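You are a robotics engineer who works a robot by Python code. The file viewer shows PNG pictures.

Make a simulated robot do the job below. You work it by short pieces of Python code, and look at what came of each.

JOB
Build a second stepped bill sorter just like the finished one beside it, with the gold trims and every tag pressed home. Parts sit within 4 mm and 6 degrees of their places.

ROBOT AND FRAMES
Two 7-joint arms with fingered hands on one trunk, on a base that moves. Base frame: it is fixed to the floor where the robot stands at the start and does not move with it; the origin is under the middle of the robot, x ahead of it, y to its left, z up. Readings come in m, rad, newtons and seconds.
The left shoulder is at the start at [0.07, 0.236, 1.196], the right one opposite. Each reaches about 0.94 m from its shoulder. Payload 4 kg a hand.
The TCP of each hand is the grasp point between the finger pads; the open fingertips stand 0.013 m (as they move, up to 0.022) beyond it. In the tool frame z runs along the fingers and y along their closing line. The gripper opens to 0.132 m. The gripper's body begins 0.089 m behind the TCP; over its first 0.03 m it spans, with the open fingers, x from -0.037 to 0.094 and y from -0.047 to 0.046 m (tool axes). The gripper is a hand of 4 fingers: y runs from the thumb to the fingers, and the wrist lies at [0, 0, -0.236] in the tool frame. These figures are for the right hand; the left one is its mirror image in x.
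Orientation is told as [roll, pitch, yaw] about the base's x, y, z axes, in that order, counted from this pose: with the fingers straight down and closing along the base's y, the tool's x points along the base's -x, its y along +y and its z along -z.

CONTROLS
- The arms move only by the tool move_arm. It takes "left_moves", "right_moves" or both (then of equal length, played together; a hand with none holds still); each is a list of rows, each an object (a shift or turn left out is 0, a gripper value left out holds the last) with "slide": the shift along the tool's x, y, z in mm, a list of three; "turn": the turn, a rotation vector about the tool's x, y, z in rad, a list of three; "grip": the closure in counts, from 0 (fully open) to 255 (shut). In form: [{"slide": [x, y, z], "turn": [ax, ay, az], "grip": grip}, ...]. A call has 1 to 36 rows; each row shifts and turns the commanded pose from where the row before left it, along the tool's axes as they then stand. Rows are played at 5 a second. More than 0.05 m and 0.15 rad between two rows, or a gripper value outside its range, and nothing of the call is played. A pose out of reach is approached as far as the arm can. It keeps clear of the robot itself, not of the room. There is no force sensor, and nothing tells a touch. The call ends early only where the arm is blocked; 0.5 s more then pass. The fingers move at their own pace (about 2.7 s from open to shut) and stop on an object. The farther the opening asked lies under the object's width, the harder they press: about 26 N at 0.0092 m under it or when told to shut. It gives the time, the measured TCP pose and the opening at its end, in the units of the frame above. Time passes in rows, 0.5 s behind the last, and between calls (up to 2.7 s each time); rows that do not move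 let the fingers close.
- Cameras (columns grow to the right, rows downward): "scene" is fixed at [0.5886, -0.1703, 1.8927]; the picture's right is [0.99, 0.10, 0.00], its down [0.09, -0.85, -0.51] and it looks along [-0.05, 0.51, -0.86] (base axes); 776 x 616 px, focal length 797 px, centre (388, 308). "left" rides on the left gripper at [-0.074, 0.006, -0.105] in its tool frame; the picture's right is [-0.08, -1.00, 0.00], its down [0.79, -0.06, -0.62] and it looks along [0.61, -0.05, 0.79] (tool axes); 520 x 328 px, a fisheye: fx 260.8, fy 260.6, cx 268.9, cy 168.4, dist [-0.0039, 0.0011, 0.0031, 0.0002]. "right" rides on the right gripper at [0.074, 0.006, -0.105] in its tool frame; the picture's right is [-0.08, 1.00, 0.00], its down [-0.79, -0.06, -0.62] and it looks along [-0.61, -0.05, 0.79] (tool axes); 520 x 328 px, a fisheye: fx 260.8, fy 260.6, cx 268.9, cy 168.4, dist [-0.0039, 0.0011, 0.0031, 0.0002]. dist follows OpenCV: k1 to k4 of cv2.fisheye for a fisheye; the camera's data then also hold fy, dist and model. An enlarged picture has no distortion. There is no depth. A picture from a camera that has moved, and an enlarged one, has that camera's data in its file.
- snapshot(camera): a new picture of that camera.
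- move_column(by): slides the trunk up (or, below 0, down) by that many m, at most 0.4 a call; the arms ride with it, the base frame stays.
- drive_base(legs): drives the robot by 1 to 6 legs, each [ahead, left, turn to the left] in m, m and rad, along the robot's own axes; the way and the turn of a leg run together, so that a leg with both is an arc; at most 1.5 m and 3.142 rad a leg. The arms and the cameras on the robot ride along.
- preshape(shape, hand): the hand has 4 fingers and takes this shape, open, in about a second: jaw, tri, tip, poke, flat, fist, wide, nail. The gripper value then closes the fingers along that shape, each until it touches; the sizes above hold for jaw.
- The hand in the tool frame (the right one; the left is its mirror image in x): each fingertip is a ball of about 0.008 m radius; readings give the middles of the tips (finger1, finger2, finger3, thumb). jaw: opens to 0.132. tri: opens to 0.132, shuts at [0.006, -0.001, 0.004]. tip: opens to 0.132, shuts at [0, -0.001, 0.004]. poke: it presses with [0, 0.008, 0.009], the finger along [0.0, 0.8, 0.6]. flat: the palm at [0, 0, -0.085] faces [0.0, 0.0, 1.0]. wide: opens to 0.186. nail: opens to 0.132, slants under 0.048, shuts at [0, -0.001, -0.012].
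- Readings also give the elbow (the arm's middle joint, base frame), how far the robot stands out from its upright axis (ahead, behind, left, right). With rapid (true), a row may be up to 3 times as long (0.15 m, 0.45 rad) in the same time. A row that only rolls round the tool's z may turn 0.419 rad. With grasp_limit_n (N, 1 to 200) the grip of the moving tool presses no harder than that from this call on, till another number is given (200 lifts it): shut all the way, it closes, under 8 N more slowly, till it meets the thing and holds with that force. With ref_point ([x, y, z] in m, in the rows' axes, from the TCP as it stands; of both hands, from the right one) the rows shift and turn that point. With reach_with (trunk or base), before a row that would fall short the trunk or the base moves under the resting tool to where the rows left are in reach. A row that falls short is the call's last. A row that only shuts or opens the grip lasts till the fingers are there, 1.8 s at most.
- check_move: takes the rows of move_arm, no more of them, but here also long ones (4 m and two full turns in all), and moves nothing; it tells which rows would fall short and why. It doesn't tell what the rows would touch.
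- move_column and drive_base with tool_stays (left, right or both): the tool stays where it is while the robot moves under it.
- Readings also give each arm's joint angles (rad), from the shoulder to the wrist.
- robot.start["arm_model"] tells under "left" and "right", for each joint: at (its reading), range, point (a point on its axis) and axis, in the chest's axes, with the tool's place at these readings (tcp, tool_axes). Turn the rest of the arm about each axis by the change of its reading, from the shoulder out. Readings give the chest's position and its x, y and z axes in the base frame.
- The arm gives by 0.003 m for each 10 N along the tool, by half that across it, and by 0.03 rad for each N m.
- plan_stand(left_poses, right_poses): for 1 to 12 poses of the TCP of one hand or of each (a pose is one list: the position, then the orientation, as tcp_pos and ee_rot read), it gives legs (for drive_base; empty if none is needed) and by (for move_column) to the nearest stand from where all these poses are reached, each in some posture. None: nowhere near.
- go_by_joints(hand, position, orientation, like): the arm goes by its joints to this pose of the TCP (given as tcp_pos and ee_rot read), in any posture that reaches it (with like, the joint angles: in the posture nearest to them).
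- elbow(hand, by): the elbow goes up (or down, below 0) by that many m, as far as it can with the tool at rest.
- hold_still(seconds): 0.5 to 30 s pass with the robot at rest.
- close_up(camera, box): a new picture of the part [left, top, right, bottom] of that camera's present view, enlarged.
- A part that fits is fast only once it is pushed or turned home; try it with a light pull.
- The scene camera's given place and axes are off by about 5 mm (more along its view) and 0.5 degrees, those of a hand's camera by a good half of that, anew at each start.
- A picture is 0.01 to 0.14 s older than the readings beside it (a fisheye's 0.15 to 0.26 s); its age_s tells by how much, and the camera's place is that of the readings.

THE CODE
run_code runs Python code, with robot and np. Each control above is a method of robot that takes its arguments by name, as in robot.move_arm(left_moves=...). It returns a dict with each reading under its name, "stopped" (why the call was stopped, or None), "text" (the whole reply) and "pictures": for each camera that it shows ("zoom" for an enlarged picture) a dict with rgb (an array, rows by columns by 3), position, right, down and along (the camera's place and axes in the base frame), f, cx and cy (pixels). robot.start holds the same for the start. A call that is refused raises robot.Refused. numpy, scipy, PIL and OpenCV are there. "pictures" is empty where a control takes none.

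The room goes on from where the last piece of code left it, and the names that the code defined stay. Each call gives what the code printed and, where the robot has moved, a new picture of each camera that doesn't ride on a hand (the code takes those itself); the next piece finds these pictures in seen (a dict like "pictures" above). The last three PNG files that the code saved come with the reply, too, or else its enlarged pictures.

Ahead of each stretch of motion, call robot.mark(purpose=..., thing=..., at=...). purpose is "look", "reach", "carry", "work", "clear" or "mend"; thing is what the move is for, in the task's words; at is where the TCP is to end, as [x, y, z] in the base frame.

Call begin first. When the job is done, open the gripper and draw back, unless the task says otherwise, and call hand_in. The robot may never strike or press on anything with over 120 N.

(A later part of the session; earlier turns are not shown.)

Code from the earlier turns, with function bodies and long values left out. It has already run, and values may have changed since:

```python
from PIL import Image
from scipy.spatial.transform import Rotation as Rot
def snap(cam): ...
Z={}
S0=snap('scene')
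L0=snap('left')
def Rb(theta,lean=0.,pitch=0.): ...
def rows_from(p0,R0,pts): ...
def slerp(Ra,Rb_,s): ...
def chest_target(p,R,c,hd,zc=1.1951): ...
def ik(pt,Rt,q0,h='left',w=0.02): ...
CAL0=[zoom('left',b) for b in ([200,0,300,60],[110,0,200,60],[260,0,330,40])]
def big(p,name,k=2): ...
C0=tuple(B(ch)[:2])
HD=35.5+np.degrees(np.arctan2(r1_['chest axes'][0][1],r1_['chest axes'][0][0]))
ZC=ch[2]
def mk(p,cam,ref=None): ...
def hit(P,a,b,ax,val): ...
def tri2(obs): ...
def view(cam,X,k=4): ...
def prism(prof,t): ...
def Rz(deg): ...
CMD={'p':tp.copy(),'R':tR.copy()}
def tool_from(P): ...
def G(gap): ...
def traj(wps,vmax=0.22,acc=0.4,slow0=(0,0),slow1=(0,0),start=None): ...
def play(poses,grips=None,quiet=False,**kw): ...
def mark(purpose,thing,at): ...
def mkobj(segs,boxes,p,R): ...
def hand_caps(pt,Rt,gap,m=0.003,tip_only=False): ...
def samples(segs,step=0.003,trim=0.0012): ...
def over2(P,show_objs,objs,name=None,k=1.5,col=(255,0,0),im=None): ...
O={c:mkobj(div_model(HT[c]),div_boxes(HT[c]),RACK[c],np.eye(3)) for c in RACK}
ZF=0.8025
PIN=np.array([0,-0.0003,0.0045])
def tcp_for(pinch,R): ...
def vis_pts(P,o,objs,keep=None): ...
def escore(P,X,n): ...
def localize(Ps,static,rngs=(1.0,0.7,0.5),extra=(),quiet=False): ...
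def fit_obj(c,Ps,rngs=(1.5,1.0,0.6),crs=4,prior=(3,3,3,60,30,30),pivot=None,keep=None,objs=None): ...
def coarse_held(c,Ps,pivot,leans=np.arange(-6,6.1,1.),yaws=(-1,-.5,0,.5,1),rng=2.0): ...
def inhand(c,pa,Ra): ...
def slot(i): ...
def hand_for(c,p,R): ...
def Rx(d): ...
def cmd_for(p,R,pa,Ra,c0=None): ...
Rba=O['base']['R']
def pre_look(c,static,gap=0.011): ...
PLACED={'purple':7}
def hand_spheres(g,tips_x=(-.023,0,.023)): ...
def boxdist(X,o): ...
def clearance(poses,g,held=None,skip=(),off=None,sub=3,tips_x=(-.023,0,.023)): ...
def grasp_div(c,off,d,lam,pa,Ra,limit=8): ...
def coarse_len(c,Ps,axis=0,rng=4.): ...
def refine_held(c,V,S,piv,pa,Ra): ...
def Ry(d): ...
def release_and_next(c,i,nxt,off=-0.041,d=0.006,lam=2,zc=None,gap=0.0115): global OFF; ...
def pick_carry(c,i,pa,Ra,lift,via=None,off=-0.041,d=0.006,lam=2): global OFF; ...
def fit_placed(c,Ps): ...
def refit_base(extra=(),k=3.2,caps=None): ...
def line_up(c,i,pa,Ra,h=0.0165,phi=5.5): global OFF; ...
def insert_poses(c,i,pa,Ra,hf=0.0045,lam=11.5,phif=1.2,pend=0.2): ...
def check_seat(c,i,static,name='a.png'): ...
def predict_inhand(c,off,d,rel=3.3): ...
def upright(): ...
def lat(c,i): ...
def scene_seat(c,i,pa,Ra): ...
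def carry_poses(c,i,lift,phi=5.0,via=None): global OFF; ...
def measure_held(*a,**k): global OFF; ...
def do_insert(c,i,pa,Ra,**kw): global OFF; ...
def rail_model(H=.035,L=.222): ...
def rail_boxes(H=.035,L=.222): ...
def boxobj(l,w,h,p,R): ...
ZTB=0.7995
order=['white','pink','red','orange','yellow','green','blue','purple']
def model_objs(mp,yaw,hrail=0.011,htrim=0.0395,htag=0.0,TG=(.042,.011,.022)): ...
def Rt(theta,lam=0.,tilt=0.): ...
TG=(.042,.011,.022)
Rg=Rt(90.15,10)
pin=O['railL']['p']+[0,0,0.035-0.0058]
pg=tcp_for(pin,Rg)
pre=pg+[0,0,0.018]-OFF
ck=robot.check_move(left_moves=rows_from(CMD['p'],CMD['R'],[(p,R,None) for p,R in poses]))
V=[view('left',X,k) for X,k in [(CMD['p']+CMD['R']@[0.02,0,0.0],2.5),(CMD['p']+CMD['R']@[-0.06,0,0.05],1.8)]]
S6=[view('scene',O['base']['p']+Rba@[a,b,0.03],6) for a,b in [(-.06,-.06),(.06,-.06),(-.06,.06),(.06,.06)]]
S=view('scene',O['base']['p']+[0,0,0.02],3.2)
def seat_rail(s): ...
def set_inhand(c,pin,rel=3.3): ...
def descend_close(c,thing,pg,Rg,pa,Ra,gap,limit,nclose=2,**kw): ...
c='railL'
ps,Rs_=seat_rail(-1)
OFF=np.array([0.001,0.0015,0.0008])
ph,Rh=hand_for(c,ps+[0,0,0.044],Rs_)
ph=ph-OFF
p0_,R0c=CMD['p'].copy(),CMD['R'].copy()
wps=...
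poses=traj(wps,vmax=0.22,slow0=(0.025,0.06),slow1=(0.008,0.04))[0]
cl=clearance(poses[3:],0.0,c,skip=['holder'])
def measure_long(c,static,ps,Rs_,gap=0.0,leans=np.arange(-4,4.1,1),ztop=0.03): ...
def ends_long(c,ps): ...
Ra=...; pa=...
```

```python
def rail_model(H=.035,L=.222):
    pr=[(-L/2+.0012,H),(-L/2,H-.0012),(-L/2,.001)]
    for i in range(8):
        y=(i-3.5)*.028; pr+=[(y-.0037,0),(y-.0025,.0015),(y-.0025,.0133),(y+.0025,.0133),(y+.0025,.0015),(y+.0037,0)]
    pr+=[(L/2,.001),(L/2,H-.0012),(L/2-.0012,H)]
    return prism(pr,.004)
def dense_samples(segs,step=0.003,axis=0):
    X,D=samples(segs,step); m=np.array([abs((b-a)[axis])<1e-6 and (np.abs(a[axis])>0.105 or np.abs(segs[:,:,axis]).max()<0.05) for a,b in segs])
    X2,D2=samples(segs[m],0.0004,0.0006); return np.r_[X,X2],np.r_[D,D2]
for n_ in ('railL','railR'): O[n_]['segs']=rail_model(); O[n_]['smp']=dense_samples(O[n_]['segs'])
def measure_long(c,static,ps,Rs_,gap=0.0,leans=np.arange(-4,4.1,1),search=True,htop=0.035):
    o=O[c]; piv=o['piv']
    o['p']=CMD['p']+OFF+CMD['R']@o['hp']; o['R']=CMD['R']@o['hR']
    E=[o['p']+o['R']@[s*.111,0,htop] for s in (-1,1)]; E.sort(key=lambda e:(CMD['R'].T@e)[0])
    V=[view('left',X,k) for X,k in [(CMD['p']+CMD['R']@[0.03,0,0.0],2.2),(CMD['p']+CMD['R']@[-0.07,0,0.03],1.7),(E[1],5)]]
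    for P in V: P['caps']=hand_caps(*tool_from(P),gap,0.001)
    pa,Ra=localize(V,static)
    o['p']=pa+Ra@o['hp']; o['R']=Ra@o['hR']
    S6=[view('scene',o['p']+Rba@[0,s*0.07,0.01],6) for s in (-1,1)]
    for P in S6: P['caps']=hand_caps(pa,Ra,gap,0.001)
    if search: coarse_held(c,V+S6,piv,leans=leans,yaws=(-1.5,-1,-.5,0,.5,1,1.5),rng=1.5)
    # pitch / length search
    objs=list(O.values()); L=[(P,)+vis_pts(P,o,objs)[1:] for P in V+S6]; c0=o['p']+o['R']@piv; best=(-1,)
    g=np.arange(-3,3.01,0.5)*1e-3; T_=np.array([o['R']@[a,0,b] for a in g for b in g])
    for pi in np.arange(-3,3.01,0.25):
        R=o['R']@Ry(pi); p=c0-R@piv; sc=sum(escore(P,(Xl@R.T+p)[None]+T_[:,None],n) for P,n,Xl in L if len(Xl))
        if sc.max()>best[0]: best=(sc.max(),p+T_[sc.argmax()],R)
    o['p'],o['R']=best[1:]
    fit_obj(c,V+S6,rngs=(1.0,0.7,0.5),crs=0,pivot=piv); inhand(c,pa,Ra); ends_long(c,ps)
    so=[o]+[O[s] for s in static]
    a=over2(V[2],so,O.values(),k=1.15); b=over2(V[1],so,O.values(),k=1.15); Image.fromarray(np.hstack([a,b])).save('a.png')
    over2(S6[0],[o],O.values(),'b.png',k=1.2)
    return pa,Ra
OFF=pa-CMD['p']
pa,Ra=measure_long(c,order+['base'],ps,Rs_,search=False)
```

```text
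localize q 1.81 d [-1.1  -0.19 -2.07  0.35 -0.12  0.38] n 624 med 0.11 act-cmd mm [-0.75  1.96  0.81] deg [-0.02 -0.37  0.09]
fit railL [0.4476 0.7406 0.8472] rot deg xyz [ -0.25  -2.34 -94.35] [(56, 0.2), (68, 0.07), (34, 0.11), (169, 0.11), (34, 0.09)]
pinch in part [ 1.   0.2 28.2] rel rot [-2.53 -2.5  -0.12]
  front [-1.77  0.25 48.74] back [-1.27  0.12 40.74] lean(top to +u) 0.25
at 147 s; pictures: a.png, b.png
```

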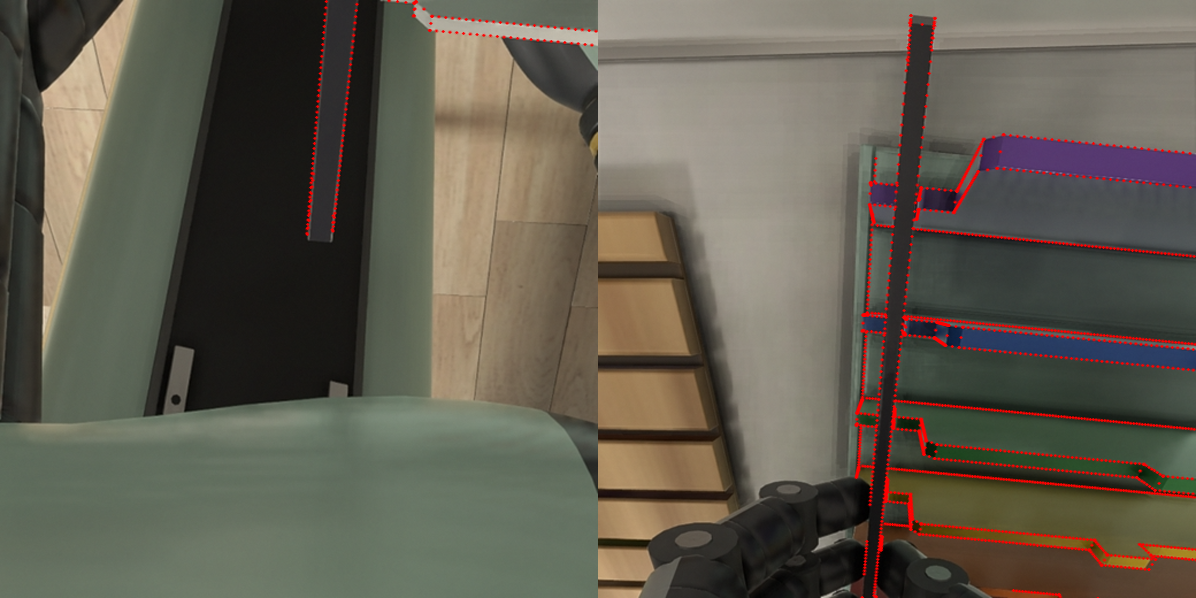

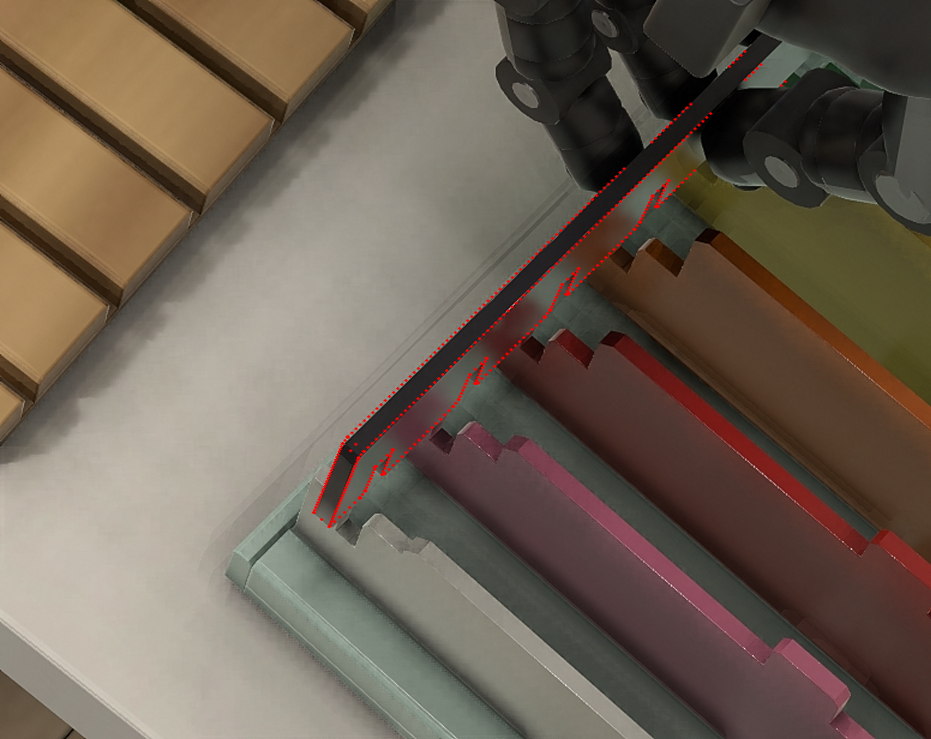

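```python
def move_part(c,targets,pa,Ra,extra=1,**kw):
    global OFF
    A=[hand_for(c,p,R) for p,R in targets]; print('clearance',clearance(A,kw.pop('g',0.0),skip=[c],off=np.zeros(3),tips_x=kw.pop('tips_x',(-.023,0,.023))))
    poses=[cmd_for(p,R,pa,Ra) for p,R in A]; OFF=pa-CMD['p']
    return play(poses+[poses[-1]]*extra,**kw)
o=O[c]; cur=(o['p'].copy(),o['R'].copy())
tg=[((cur[0]+ps+[0,0,0.0425])/2,slerp(cur[1],Rs_,.5))]+[(ps+[0,0,h],Rs_) for h in (0.0415,0.039,0.035,0.031,0.0285)]
mark('carry','left dark rail',ph-[0,0,0.033]); move_part(c,tg,pa,Ra)
pa,Ra=measure_long(c,order+['base'],ps,Rs_,leans=np.arange(-2,2.1,1))
```

```text
clearance {'orange': np.float64(1.7), 'yellow': np.float64(3.4)}
t 148.7 stop None tcp [0.4495 0.7371 0.8616] dev mm [-0.4 -0.  -1.3] rot dev deg [-0.1   0.05 -0.08] gap 0.0007 q [ 1.62  0.43 -2.01  1.62 -1.2  -0.02 -1.66]
localize q 1.90 d [-0.91  0.23 -2.54  0.26 -1.17  1.2 ] n 666 med 0.12 act-cmd mm [-0.84  0.74  0.98] deg [-0.06 -0.01 -0.  ]
fit railL [0.4488 0.739  0.8309] rot deg xyz [ -0.41   1.02 -94.29] [(46, 0.18), (65, 0.08), (23, 0.13), (172, 0.09), (29, 0.11)]
pinch in part [ 0.4  0.2 28.5] rel rot [-1.44 -2.53 -0.27]
  front [-0.33 -1.34 26.71] back [-0.05 -1.33 30.16] lean(top to +u) 0.40
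at 149 s; pictures: scene, a.png, b.png
```

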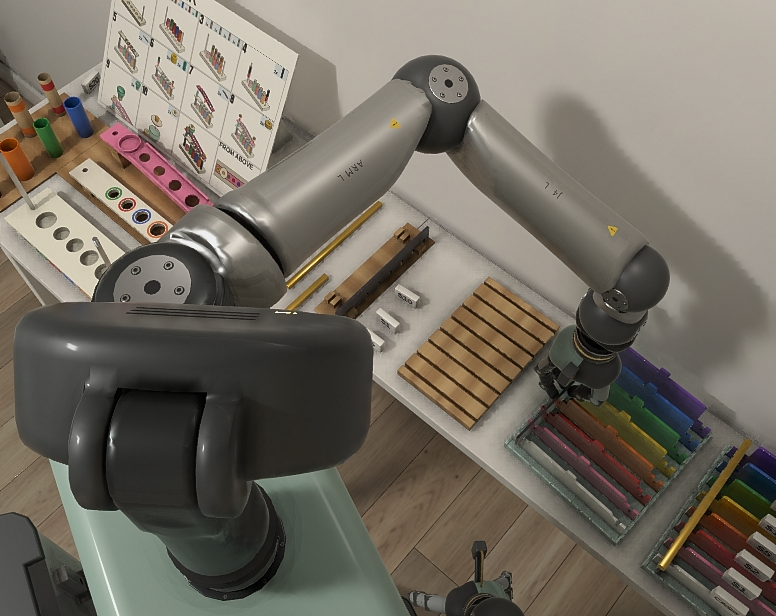

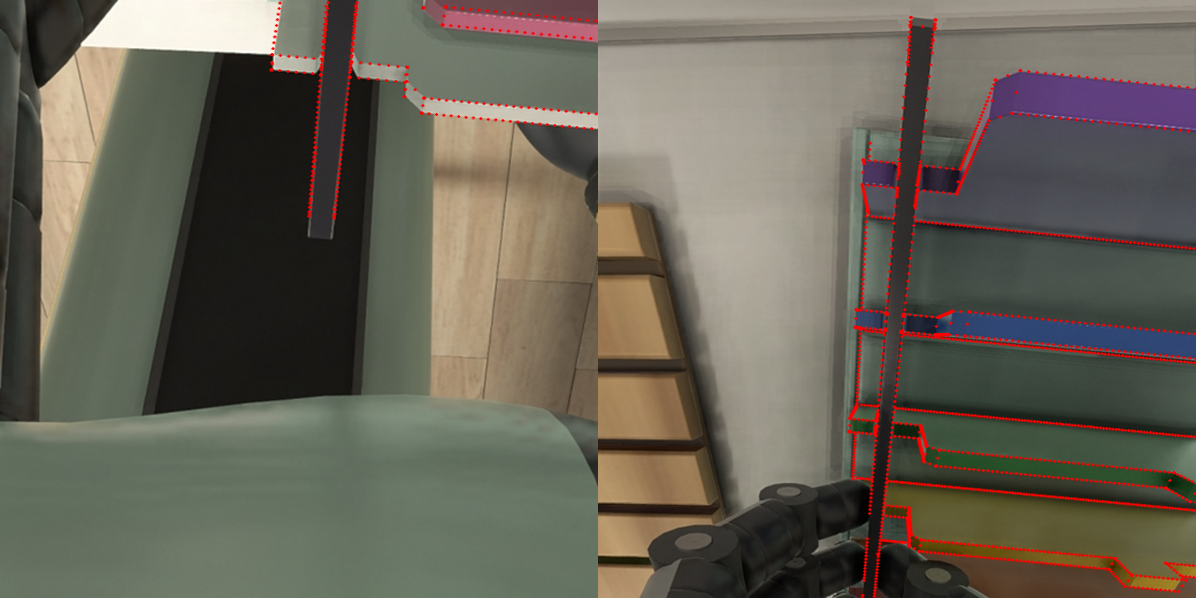

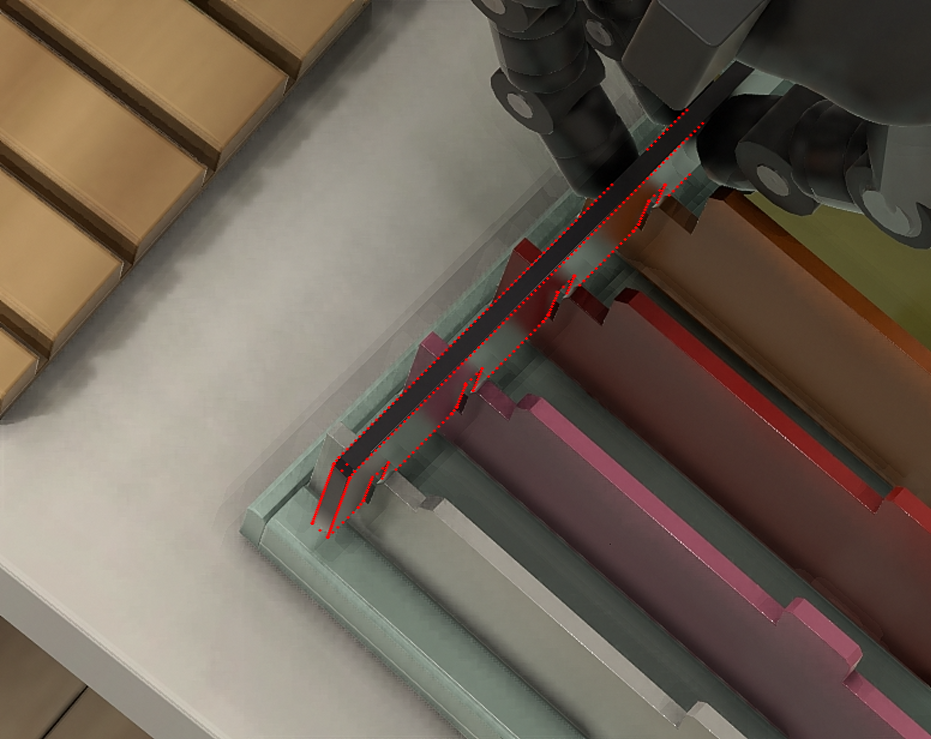

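```python
_hc=hand_caps
def hand_caps(pt,Rt_,gap,m=0.003):
    caps=_hc(pt,Rt_,gap,m); a,b,_=caps[-2]; caps[-2]=(a,b,0.030); return caps
OFF=pa-CMD['p']
pa,Ra=measure_long(c,order+['base'],ps,Rs_,search=False)
```

```text
localize q 1.91 d [-0.91  0.23 -2.54  0.26 -1.16  1.2 ] n 673 med 0.12 act-cmd mm [-0.84  0.74  0.98] deg [-0.06 -0.01 -0.  ]
fit railL [0.4485 0.7395 0.8298] rot deg xyz [ -0.76   0.99 -94.31] [(111, 0.17), (90, 0.09), (86, 0.09), (174, 0.11), (30, 0.1)]
pinch in part [ 0.9  0.3 29.7] rel rot [-1.44 -2.17 -0.28]
  front [-0.68 -0.87 25.59] back [-0.32 -0.86 28.95] lean(top to +u) 0.76
at 149 s; pictures: a.png, b.png
```

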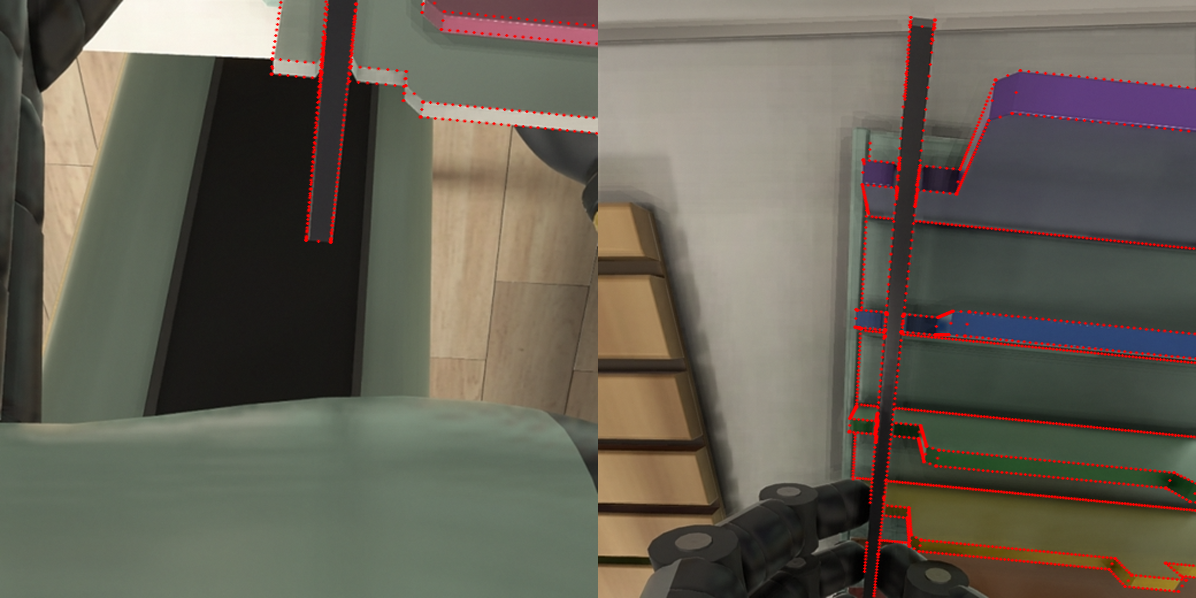

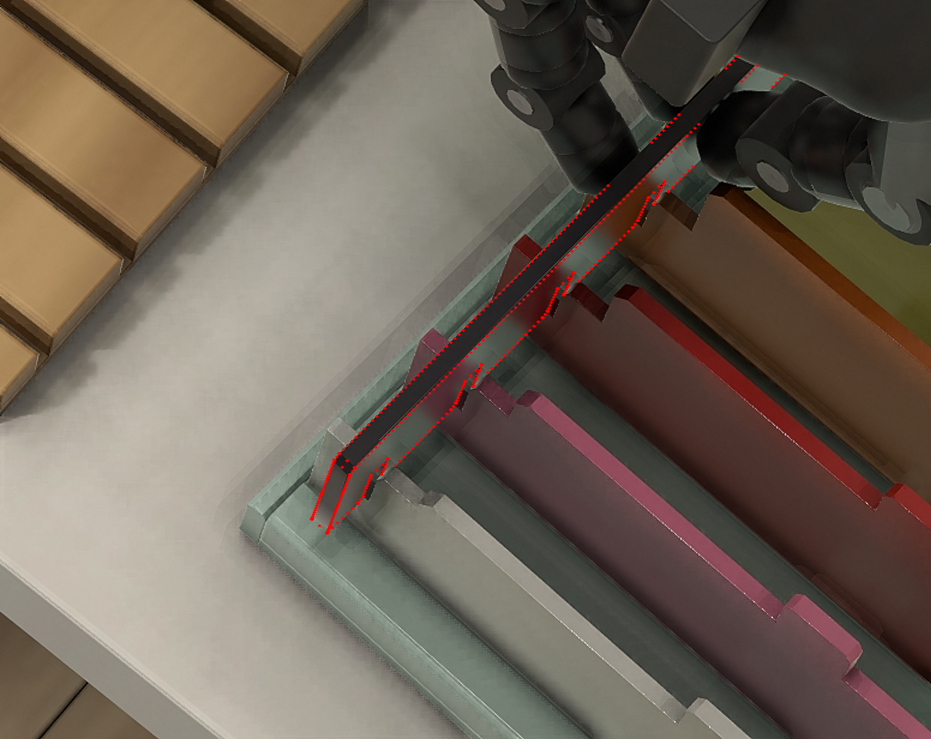

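```python
tg=[(ps+Rba@[0,0.0003,h],Rs_) for h in (0.027,0.0255,0.0235,0.0215,0.019)]
move_part(c,tg,pa,Ra)
pa,Ra=measure_long(c,order+['base'],ps,Rs_,search=False)
```

```text
clearance {'orange': np.float64(1.5), 'yellow': np.float64(2.7)}
t 150.1 stop None tcp [0.4501 0.7388 0.8533] dev mm [ 0.  -0.1 -1.4] rot dev deg [ 0.1   0.17 -0.08] gap 0.0011 q [ 1.61  0.43 -2.02  1.59 -1.18 -0.01 -1.68]
localize q 1.76 d [-0.63  0.19 -4.03  2.16  0.14  0.73] n 597 med 0.12 act-cmd mm [-0.46  0.87  1.54] deg [ 0.15  0.09 -0.12]
fit railL [0.4493 0.7411 0.8214] rot deg xyz [ -1.05  -0.53 -94.3 ] [(98, 0.15), (112, 0.16), (81, 0.09), (129, 0.1), (19, 0.19)]
pinch in part [ 1.5 -0.1 30.3] rel rot [-2.11 -1.2  -0.22]
  front [ 0.02  0.81 19.82] back [ 0.36  0.86 17.97] lean(top to +u) 1.04
at 150 s; pictures: scene, a.png, b.png
```

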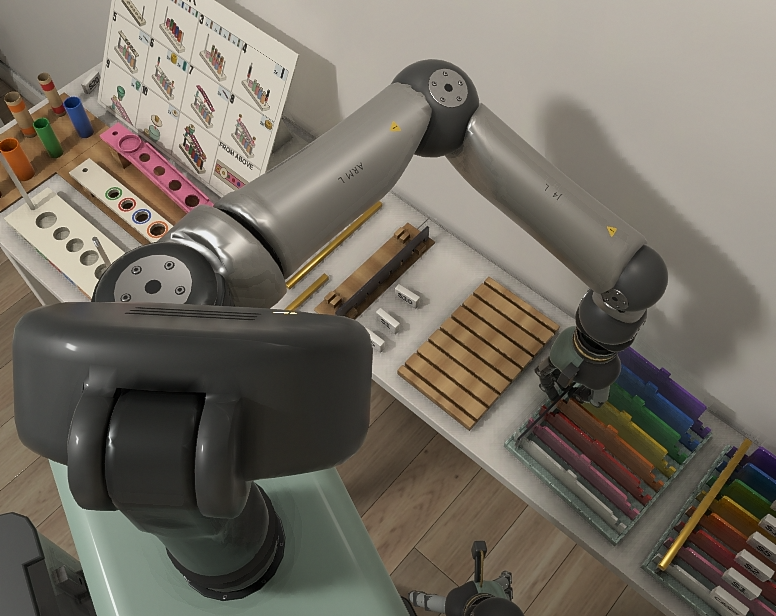

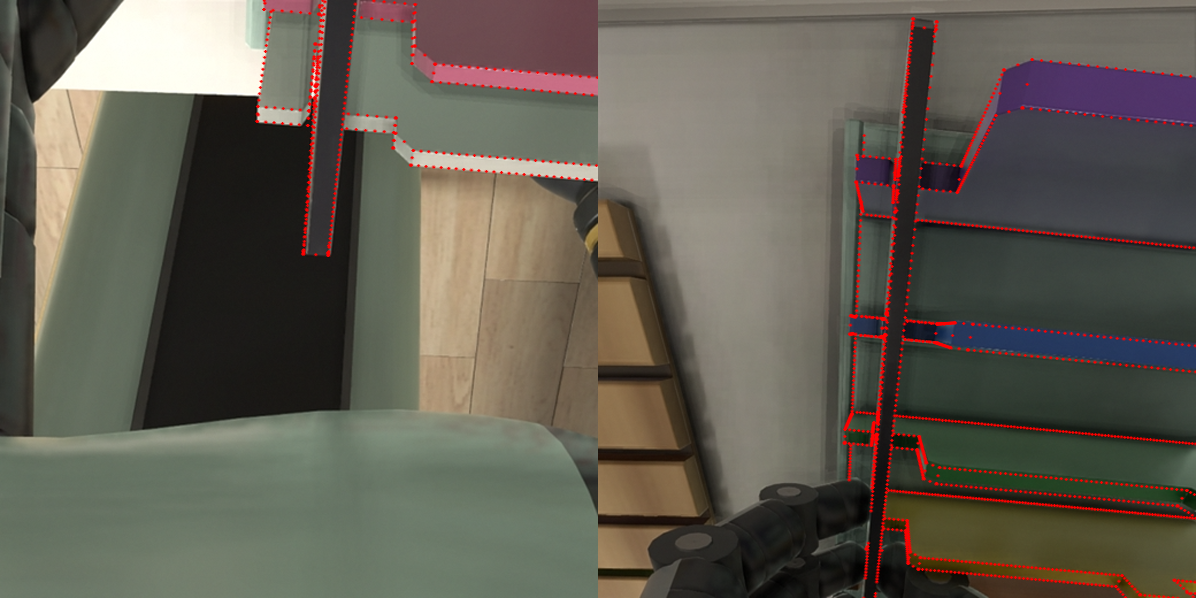

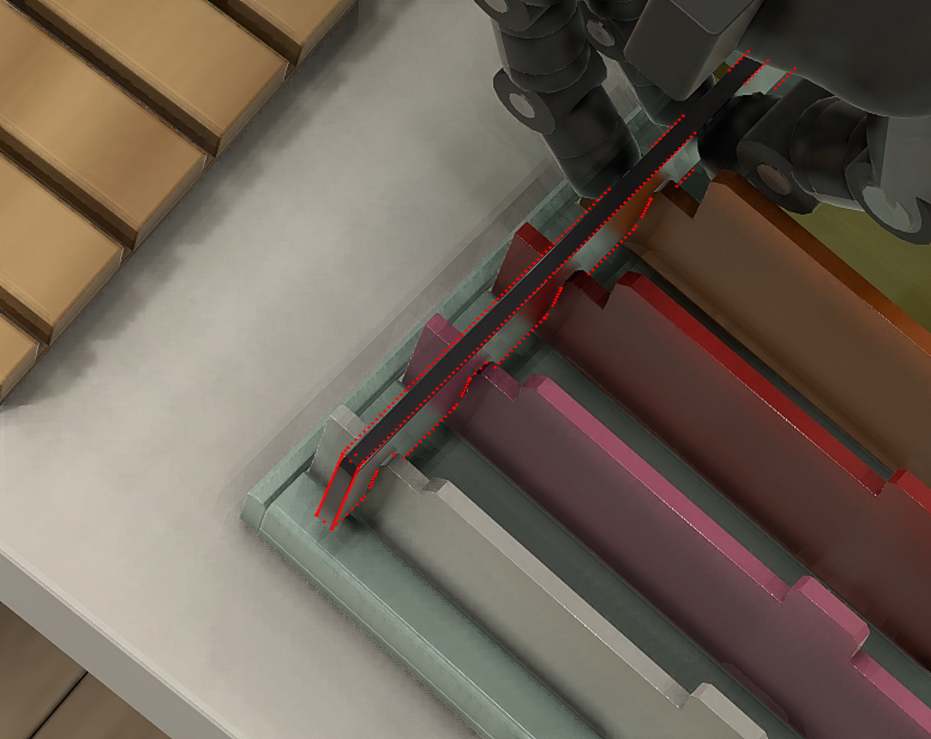

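```python
tg=[(ps+Rba@[0,0.0,h],Rs_) for h in (0.017,0.0145,0.0125)]
move_part(c,tg,pa,Ra)
pa,Ra=measure_long(c,order+['base'],ps,Rs_,search=False)
Sc=mk(Z['s_c'],'scene',S0); La=mk(Z['l_a'],'left',L0); Lb=mk(Z['l_b'],'left',L0); St_=mk(Z['s_t'],'scene',S0); Lc=mk(CAL0[1],'left',L0)
X,e=tri2([(St_,288,470),(Lc,365,370)]); print('funnel rim',X,e, [np.linalg.norm(hit(St_,a,b,2,X[2])-X) for a,b in [(192,470),(384,470)]])
print('tube',tri2([(Sc,48,366),(Lb,119,352)]))
print('lid knob',tri2([(Sc,141,310),(La,455,368)]))
print('trimB ends',hit(Lb,50,88,2,0.805),hit(Lb,281,313,2,0.805))
print('pink cup',hit(Lb,324,358,2,0.85))
```

```text
clearance {'orange': np.float64(0.2), 'yellow': np.float64(0.4)}
t 151.0 stop None tcp [0.4492 0.7378 0.8476] dev mm [ 0.1  0.  -0.7] rot dev deg [ 0.08 -0.04 -0.15] gap 0.0011 q [ 1.6   0.45 -2.01  1.61 -1.15 -0.04 -1.68]
localize q 1.85 d [-1.5  -0.93 -2.18 -1.81 -0.79  0.6 ] n 686 med 0.12 act-cmd mm [-0.15  1.02  1.74] deg [ 0.04 -0.12 -0.17]
fit railL [0.4499 0.7401 0.8161] rot deg xyz [  0.96   0.81 -94.28] [(103, 0.22), (117, 0.04), (78, 0.12), (144, 0.14), (17, 0.13)]
pinch in part [ 0.8 -0.1 29.5] rel rot [-1.24 -2.   -0.33]
  front [ 0.68 -0.18 12.18] back [ 0.97 -0.1  14.95] lean(top to +u) -0.96
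funnel rim [-0.0605  0.7271  0.8602] [1.7, 1.7] [np.float64(0.02983691339930478), np.float64(0.02632557786651363)]
tube (array([-0.0447,  0.5466,  0.8865]), [1.5, 1.5])
lid knob (array([-0.073 ,  0.6248,  0.8241]), [1.5, 1.5])
trimB ends [0.0341 0.668  0.805 ] [0.0348 0.4412 0.805 ]
pink cup [0.0369 0.4142 0.85  ]
at 151 s; pictures: scene, a.png, b.png
```

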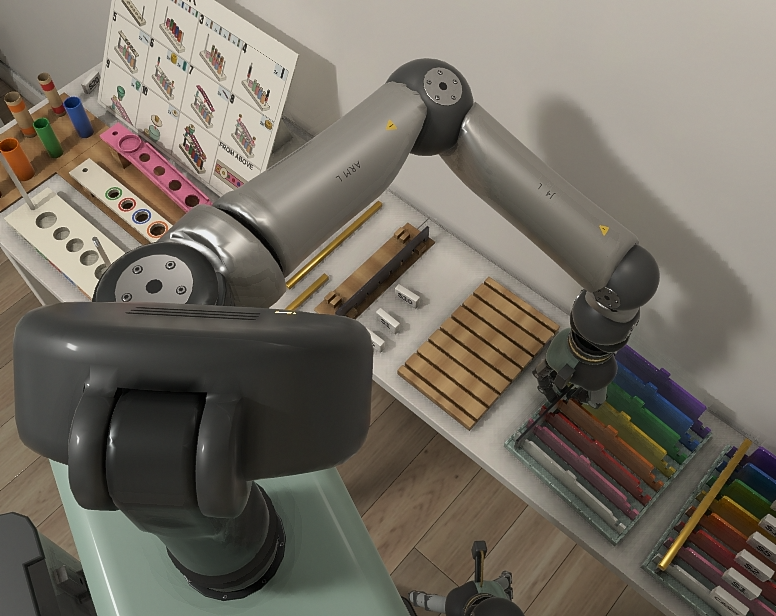

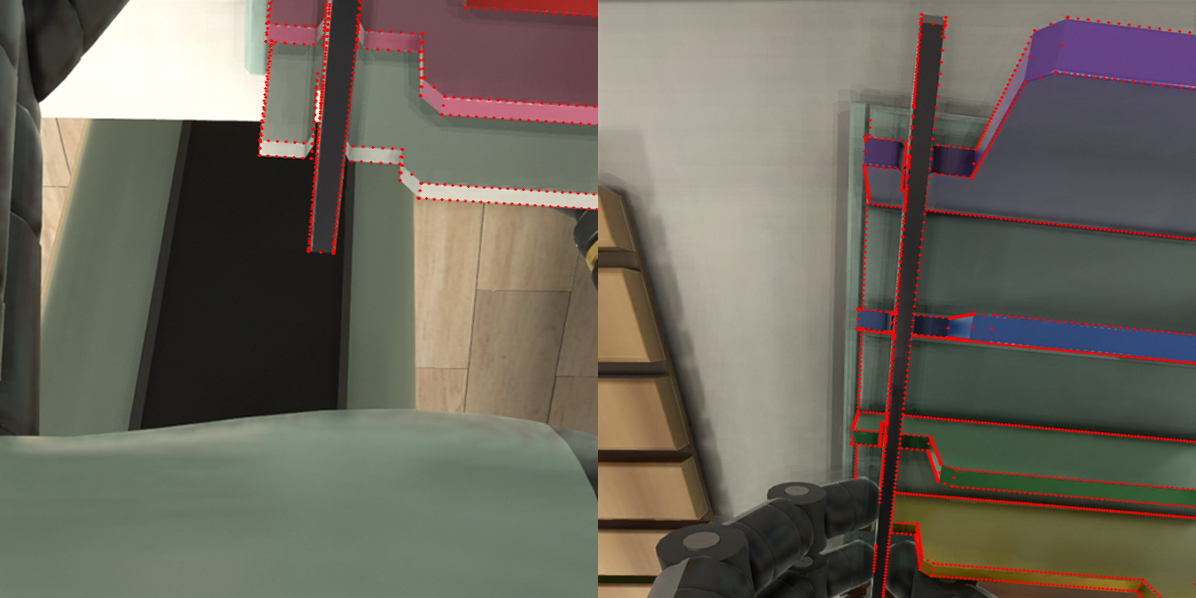

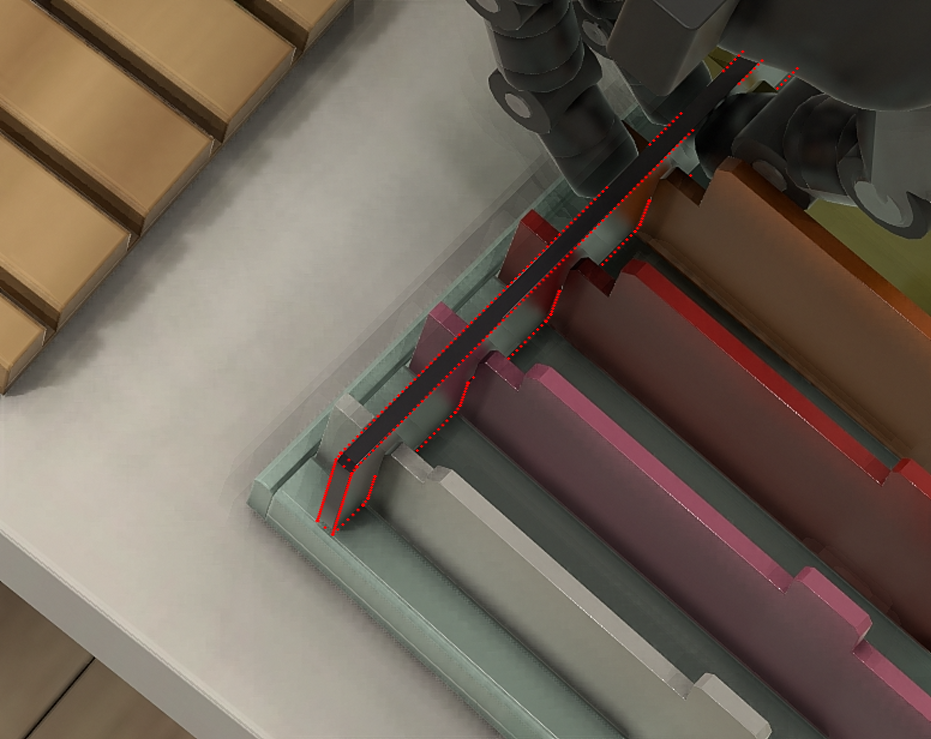

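```python
def cyl(c,r_,z0,z1): return mkobj(np.zeros((0,2,3)),[((-r_*np.cos(a),-r_*np.sin(a),z0),(r_*np.cos(a),r_*np.sin(a),z1)) for a in np.radians([12,28,45,62,78])],(c[0],c[1],ZTB),np.eye(3))
O['funnel']=cyl((-0.0605,0.727),0.0295,0.0,0.061); O['tube1']=cyl((-0.0447,0.5466),0.009,0,0.087); O['tube2']=cyl((-0.113,0.5466),0.009,0,0.087)
O['lid']=cyl((-0.073,0.625),0.028,0,0.012); O['cup']=cyl((0.036,0.414),0.016,0,0.055)
O['tray']=mkobj(np.zeros((0,2,3)),[((-.145,.375,0),(-.009,.585,.004))],(0,0,ZTB),np.eye(3))
O['trimB']['p']=np.array([0.0342,0.5548,ZTB]); O['trimB']['R']=Rz(-89.85)
O['railL']['p']=ps+[0,0,0.011]; O['railL']['R']=Rs_.copy()
Rg=Rt(90.15,-1); pg=tcp_for(O['trimB']['p']+[0,0,0.0075],Rg); OFF=np.array([-0.001,0.001,0.001]); pre=pg+[0,0,0.016]-OFF
print(clearance([(pg,Rg)],0.018,skip=['trimB'],off=np.zeros(3)))
p0_,R0c=CMD['p'].copy(),CMD['R'].copy()
poses,fr=traj([(p0_+[-0.001,0,0.04],R0c,0.014),(np.array([0.075,0.575,0.885]),slerp(R0c,Rg,0.93),0.04),(pre+[0,0,0.03],Rg,0.025),(pre,Rg)],vmax=0.22,slow0=(0.010,0.04),slow1=(0.006,0.04))
print(len(poses),clearance(poses[3:],0.016))
ck=robot.check_move(left_moves=rows_from(CMD['p'],CMD['R'],[(p,R,None) for p,R in poses]+[(pg,Rg,None)])); print(ck['text'])
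print(ik(*chest_target(pg,Rg,C0,HD,ZC),np.array([1.65,1.51,-2.13,1.78,-1.,0.05,-2.53]))[:3])
```

```text
{}
16 {}
every row is in reach
left fingertips at the last pose, as now bent (base frame): [[0.356, 0.456, 0.805], [0.342, 0.437, 0.805], [0.329, 0.418, 0.805], [0.357, 0.426, 0.807]]
(array([ 0.0803,  1.8123, -1.0418,  2.2222, -0.6366, -0.3071, -2.4092]), np.float64(1.0668444983321324e-05), np.float64(0.2910700229276171))
at 151 s; pictures: scene
```

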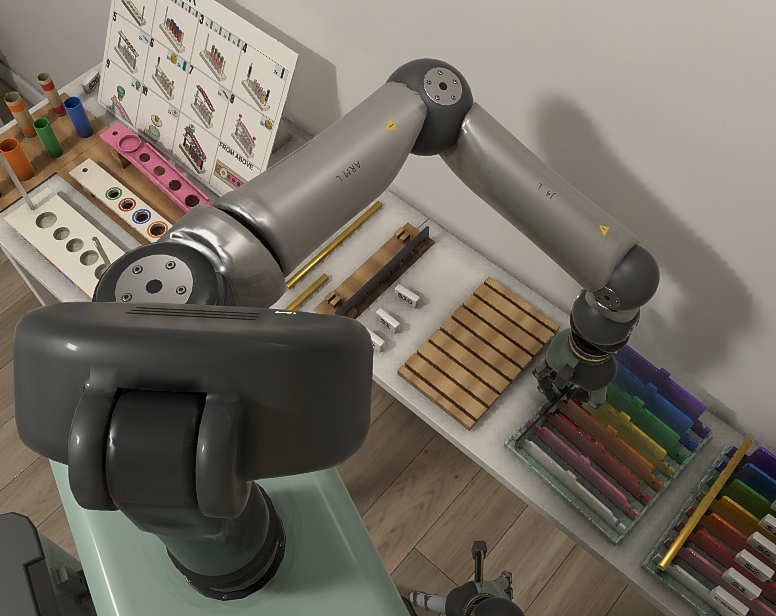

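```python
import inspect
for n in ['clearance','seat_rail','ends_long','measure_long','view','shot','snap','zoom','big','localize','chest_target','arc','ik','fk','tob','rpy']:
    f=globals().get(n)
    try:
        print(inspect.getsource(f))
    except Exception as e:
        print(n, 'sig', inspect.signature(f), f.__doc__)
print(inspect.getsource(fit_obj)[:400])
for k,o in O.items(): print(k, np.round(o['p'],4), np.round(Rot.from_matrix(o['R']).as_euler('xyz',degrees=True),1))
for p,R in poses: print(np.round(p,4))
```

```text
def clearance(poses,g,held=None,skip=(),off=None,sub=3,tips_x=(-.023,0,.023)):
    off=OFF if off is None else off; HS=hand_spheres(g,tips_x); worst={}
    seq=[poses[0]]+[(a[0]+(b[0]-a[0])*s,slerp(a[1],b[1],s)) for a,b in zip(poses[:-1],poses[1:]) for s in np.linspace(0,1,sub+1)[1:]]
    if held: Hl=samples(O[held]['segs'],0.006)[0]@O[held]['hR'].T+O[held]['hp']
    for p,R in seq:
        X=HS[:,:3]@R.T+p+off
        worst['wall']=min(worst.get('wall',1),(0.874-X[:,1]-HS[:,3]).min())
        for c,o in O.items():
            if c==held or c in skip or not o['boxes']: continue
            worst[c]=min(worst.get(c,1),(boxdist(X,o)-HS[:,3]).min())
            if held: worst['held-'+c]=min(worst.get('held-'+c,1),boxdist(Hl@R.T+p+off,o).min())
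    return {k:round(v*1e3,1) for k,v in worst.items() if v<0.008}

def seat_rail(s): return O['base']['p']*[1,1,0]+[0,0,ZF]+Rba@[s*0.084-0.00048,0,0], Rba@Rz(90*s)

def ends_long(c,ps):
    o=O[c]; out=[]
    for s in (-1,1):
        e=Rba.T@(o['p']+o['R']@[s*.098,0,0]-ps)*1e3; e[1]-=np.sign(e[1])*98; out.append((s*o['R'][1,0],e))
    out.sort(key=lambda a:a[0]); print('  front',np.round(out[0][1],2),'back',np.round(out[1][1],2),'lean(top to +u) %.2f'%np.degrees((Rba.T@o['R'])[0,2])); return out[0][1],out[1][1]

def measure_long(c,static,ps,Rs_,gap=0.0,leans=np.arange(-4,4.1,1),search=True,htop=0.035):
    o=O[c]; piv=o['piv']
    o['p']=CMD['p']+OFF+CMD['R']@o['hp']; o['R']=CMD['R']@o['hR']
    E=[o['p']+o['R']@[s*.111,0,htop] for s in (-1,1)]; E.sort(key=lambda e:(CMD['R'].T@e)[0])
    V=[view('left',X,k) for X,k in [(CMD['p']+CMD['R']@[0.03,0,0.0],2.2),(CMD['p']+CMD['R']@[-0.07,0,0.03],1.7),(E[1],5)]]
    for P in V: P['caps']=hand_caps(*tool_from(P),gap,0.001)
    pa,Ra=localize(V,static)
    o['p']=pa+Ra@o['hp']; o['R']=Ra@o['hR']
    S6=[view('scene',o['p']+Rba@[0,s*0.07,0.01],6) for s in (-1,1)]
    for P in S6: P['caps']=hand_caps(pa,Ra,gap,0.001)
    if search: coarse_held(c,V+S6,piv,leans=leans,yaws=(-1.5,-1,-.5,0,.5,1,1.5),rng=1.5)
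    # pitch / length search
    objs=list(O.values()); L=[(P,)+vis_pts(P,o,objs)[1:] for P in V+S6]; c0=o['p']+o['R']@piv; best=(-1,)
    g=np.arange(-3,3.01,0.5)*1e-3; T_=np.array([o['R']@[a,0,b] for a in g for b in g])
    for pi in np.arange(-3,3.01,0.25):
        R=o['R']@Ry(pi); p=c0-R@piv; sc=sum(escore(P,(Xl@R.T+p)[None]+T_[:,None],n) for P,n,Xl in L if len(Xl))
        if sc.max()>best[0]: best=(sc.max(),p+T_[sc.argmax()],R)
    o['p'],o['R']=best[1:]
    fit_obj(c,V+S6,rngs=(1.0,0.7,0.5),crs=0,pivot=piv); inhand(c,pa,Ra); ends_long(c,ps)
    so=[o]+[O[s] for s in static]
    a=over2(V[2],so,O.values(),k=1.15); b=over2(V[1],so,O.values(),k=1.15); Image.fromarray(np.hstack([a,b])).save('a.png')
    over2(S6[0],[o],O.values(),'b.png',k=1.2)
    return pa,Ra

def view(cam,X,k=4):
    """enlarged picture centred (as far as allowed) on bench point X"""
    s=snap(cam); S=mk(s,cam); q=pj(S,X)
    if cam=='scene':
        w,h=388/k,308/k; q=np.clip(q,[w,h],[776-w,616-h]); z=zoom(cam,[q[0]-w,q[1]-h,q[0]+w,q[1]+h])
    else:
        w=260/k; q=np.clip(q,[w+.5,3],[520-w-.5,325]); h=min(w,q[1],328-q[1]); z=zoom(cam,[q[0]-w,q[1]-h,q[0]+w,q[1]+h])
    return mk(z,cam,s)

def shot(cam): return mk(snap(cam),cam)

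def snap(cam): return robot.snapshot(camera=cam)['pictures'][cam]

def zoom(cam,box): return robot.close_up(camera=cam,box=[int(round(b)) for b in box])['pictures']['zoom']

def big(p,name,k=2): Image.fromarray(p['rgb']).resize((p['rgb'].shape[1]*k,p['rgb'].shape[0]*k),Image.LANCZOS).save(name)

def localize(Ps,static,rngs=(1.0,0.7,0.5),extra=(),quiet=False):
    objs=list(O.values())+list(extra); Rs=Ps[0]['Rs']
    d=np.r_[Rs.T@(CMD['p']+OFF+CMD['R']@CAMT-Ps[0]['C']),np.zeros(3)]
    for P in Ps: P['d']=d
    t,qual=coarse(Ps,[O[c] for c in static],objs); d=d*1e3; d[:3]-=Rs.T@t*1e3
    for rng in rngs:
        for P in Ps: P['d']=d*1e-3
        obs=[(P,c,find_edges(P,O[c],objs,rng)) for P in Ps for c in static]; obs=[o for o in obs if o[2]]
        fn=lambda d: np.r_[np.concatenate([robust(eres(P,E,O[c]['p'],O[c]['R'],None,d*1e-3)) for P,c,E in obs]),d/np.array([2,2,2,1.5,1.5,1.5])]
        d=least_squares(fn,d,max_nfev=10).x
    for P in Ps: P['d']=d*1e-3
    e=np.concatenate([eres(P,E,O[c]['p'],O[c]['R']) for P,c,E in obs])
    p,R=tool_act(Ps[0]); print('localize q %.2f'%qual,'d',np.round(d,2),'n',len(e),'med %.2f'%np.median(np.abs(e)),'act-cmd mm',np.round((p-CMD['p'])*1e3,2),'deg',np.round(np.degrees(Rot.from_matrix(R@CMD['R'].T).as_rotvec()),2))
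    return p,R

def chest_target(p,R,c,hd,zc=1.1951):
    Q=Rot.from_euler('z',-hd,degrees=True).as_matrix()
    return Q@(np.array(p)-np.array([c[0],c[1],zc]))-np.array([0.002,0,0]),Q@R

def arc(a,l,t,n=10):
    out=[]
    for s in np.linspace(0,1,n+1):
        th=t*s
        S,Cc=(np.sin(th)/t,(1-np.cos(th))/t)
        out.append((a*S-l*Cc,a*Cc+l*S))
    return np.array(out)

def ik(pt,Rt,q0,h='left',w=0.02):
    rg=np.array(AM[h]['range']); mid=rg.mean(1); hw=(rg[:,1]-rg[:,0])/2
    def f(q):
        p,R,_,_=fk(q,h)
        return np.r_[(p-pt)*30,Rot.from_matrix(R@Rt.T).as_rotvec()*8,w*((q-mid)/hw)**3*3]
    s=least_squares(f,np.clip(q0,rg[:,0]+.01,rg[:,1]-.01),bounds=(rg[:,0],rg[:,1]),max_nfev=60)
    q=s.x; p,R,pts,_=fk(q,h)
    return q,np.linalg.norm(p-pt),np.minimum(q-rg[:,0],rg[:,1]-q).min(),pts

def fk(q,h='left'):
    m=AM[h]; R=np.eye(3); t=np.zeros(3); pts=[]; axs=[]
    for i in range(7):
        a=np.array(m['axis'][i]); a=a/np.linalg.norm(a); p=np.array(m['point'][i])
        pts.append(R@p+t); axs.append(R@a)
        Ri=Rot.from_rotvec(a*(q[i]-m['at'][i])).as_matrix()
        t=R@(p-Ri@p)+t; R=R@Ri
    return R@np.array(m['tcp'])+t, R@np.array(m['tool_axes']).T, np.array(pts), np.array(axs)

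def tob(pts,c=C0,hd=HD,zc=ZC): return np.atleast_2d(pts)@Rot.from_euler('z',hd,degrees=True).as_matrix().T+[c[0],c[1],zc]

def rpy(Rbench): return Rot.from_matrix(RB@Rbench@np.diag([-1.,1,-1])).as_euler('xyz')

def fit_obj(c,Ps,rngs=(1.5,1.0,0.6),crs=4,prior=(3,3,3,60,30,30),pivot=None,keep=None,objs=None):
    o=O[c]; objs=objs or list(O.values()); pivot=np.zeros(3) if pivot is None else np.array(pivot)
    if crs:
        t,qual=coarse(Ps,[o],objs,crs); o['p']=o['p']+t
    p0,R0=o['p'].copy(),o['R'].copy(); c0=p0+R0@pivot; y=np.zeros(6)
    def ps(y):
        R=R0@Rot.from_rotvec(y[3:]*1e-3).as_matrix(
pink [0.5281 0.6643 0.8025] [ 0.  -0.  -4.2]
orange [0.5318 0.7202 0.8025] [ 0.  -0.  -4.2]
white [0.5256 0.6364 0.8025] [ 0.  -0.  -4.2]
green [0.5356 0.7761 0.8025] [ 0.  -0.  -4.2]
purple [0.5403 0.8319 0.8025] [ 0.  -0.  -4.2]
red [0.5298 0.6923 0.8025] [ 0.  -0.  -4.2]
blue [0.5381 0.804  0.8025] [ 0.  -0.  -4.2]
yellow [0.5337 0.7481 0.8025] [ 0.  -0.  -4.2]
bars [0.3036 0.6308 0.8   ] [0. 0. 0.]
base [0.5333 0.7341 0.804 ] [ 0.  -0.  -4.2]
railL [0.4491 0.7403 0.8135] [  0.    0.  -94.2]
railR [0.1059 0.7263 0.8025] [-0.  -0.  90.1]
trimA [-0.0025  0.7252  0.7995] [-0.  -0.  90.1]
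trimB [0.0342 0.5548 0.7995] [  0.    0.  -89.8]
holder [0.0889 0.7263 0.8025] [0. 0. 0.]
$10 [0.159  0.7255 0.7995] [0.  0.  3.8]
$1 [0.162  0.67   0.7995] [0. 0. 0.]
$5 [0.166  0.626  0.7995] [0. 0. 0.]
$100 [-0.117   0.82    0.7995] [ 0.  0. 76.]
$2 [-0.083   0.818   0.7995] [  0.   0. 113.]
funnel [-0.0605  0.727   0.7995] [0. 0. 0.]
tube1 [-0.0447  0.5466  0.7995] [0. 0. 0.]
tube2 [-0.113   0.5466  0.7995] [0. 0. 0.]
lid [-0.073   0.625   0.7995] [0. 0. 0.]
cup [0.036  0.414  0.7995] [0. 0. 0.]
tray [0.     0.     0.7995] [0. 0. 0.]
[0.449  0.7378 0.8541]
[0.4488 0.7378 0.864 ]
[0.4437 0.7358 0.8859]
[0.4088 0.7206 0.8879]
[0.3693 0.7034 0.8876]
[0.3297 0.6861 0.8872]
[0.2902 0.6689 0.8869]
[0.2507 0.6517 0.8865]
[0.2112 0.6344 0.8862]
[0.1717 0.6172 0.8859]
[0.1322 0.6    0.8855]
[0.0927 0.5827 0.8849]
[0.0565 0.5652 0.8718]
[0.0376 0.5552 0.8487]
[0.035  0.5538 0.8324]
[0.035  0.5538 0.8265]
at 151 s; pictures: none, as the robot has not moved
```

```python
POS1=list(poses)
mark('clear','left dark rail',p0_); r=play([(p0_,R0c)]*2,[G(0.0085)]*2)
P=view('scene',O['railL']['p']+[0,0,0.02],3.5); over2(P,[O['railL']],O.values(),'a.png',k=1.4)
big(snap('left'),'b.png')
```

```text
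t 152.4 stop None tcp [0.4493 0.7376 0.8475] dev mm [ 0.1 -0.2 -0.8] rot dev deg [-0.04 -0.03 -0.21] gap 0.0059 q [ 1.6   0.45 -2.01  1.62 -1.15 -0.03 -1.68]
at 152 s; pictures: scene, a.png, b.png
```

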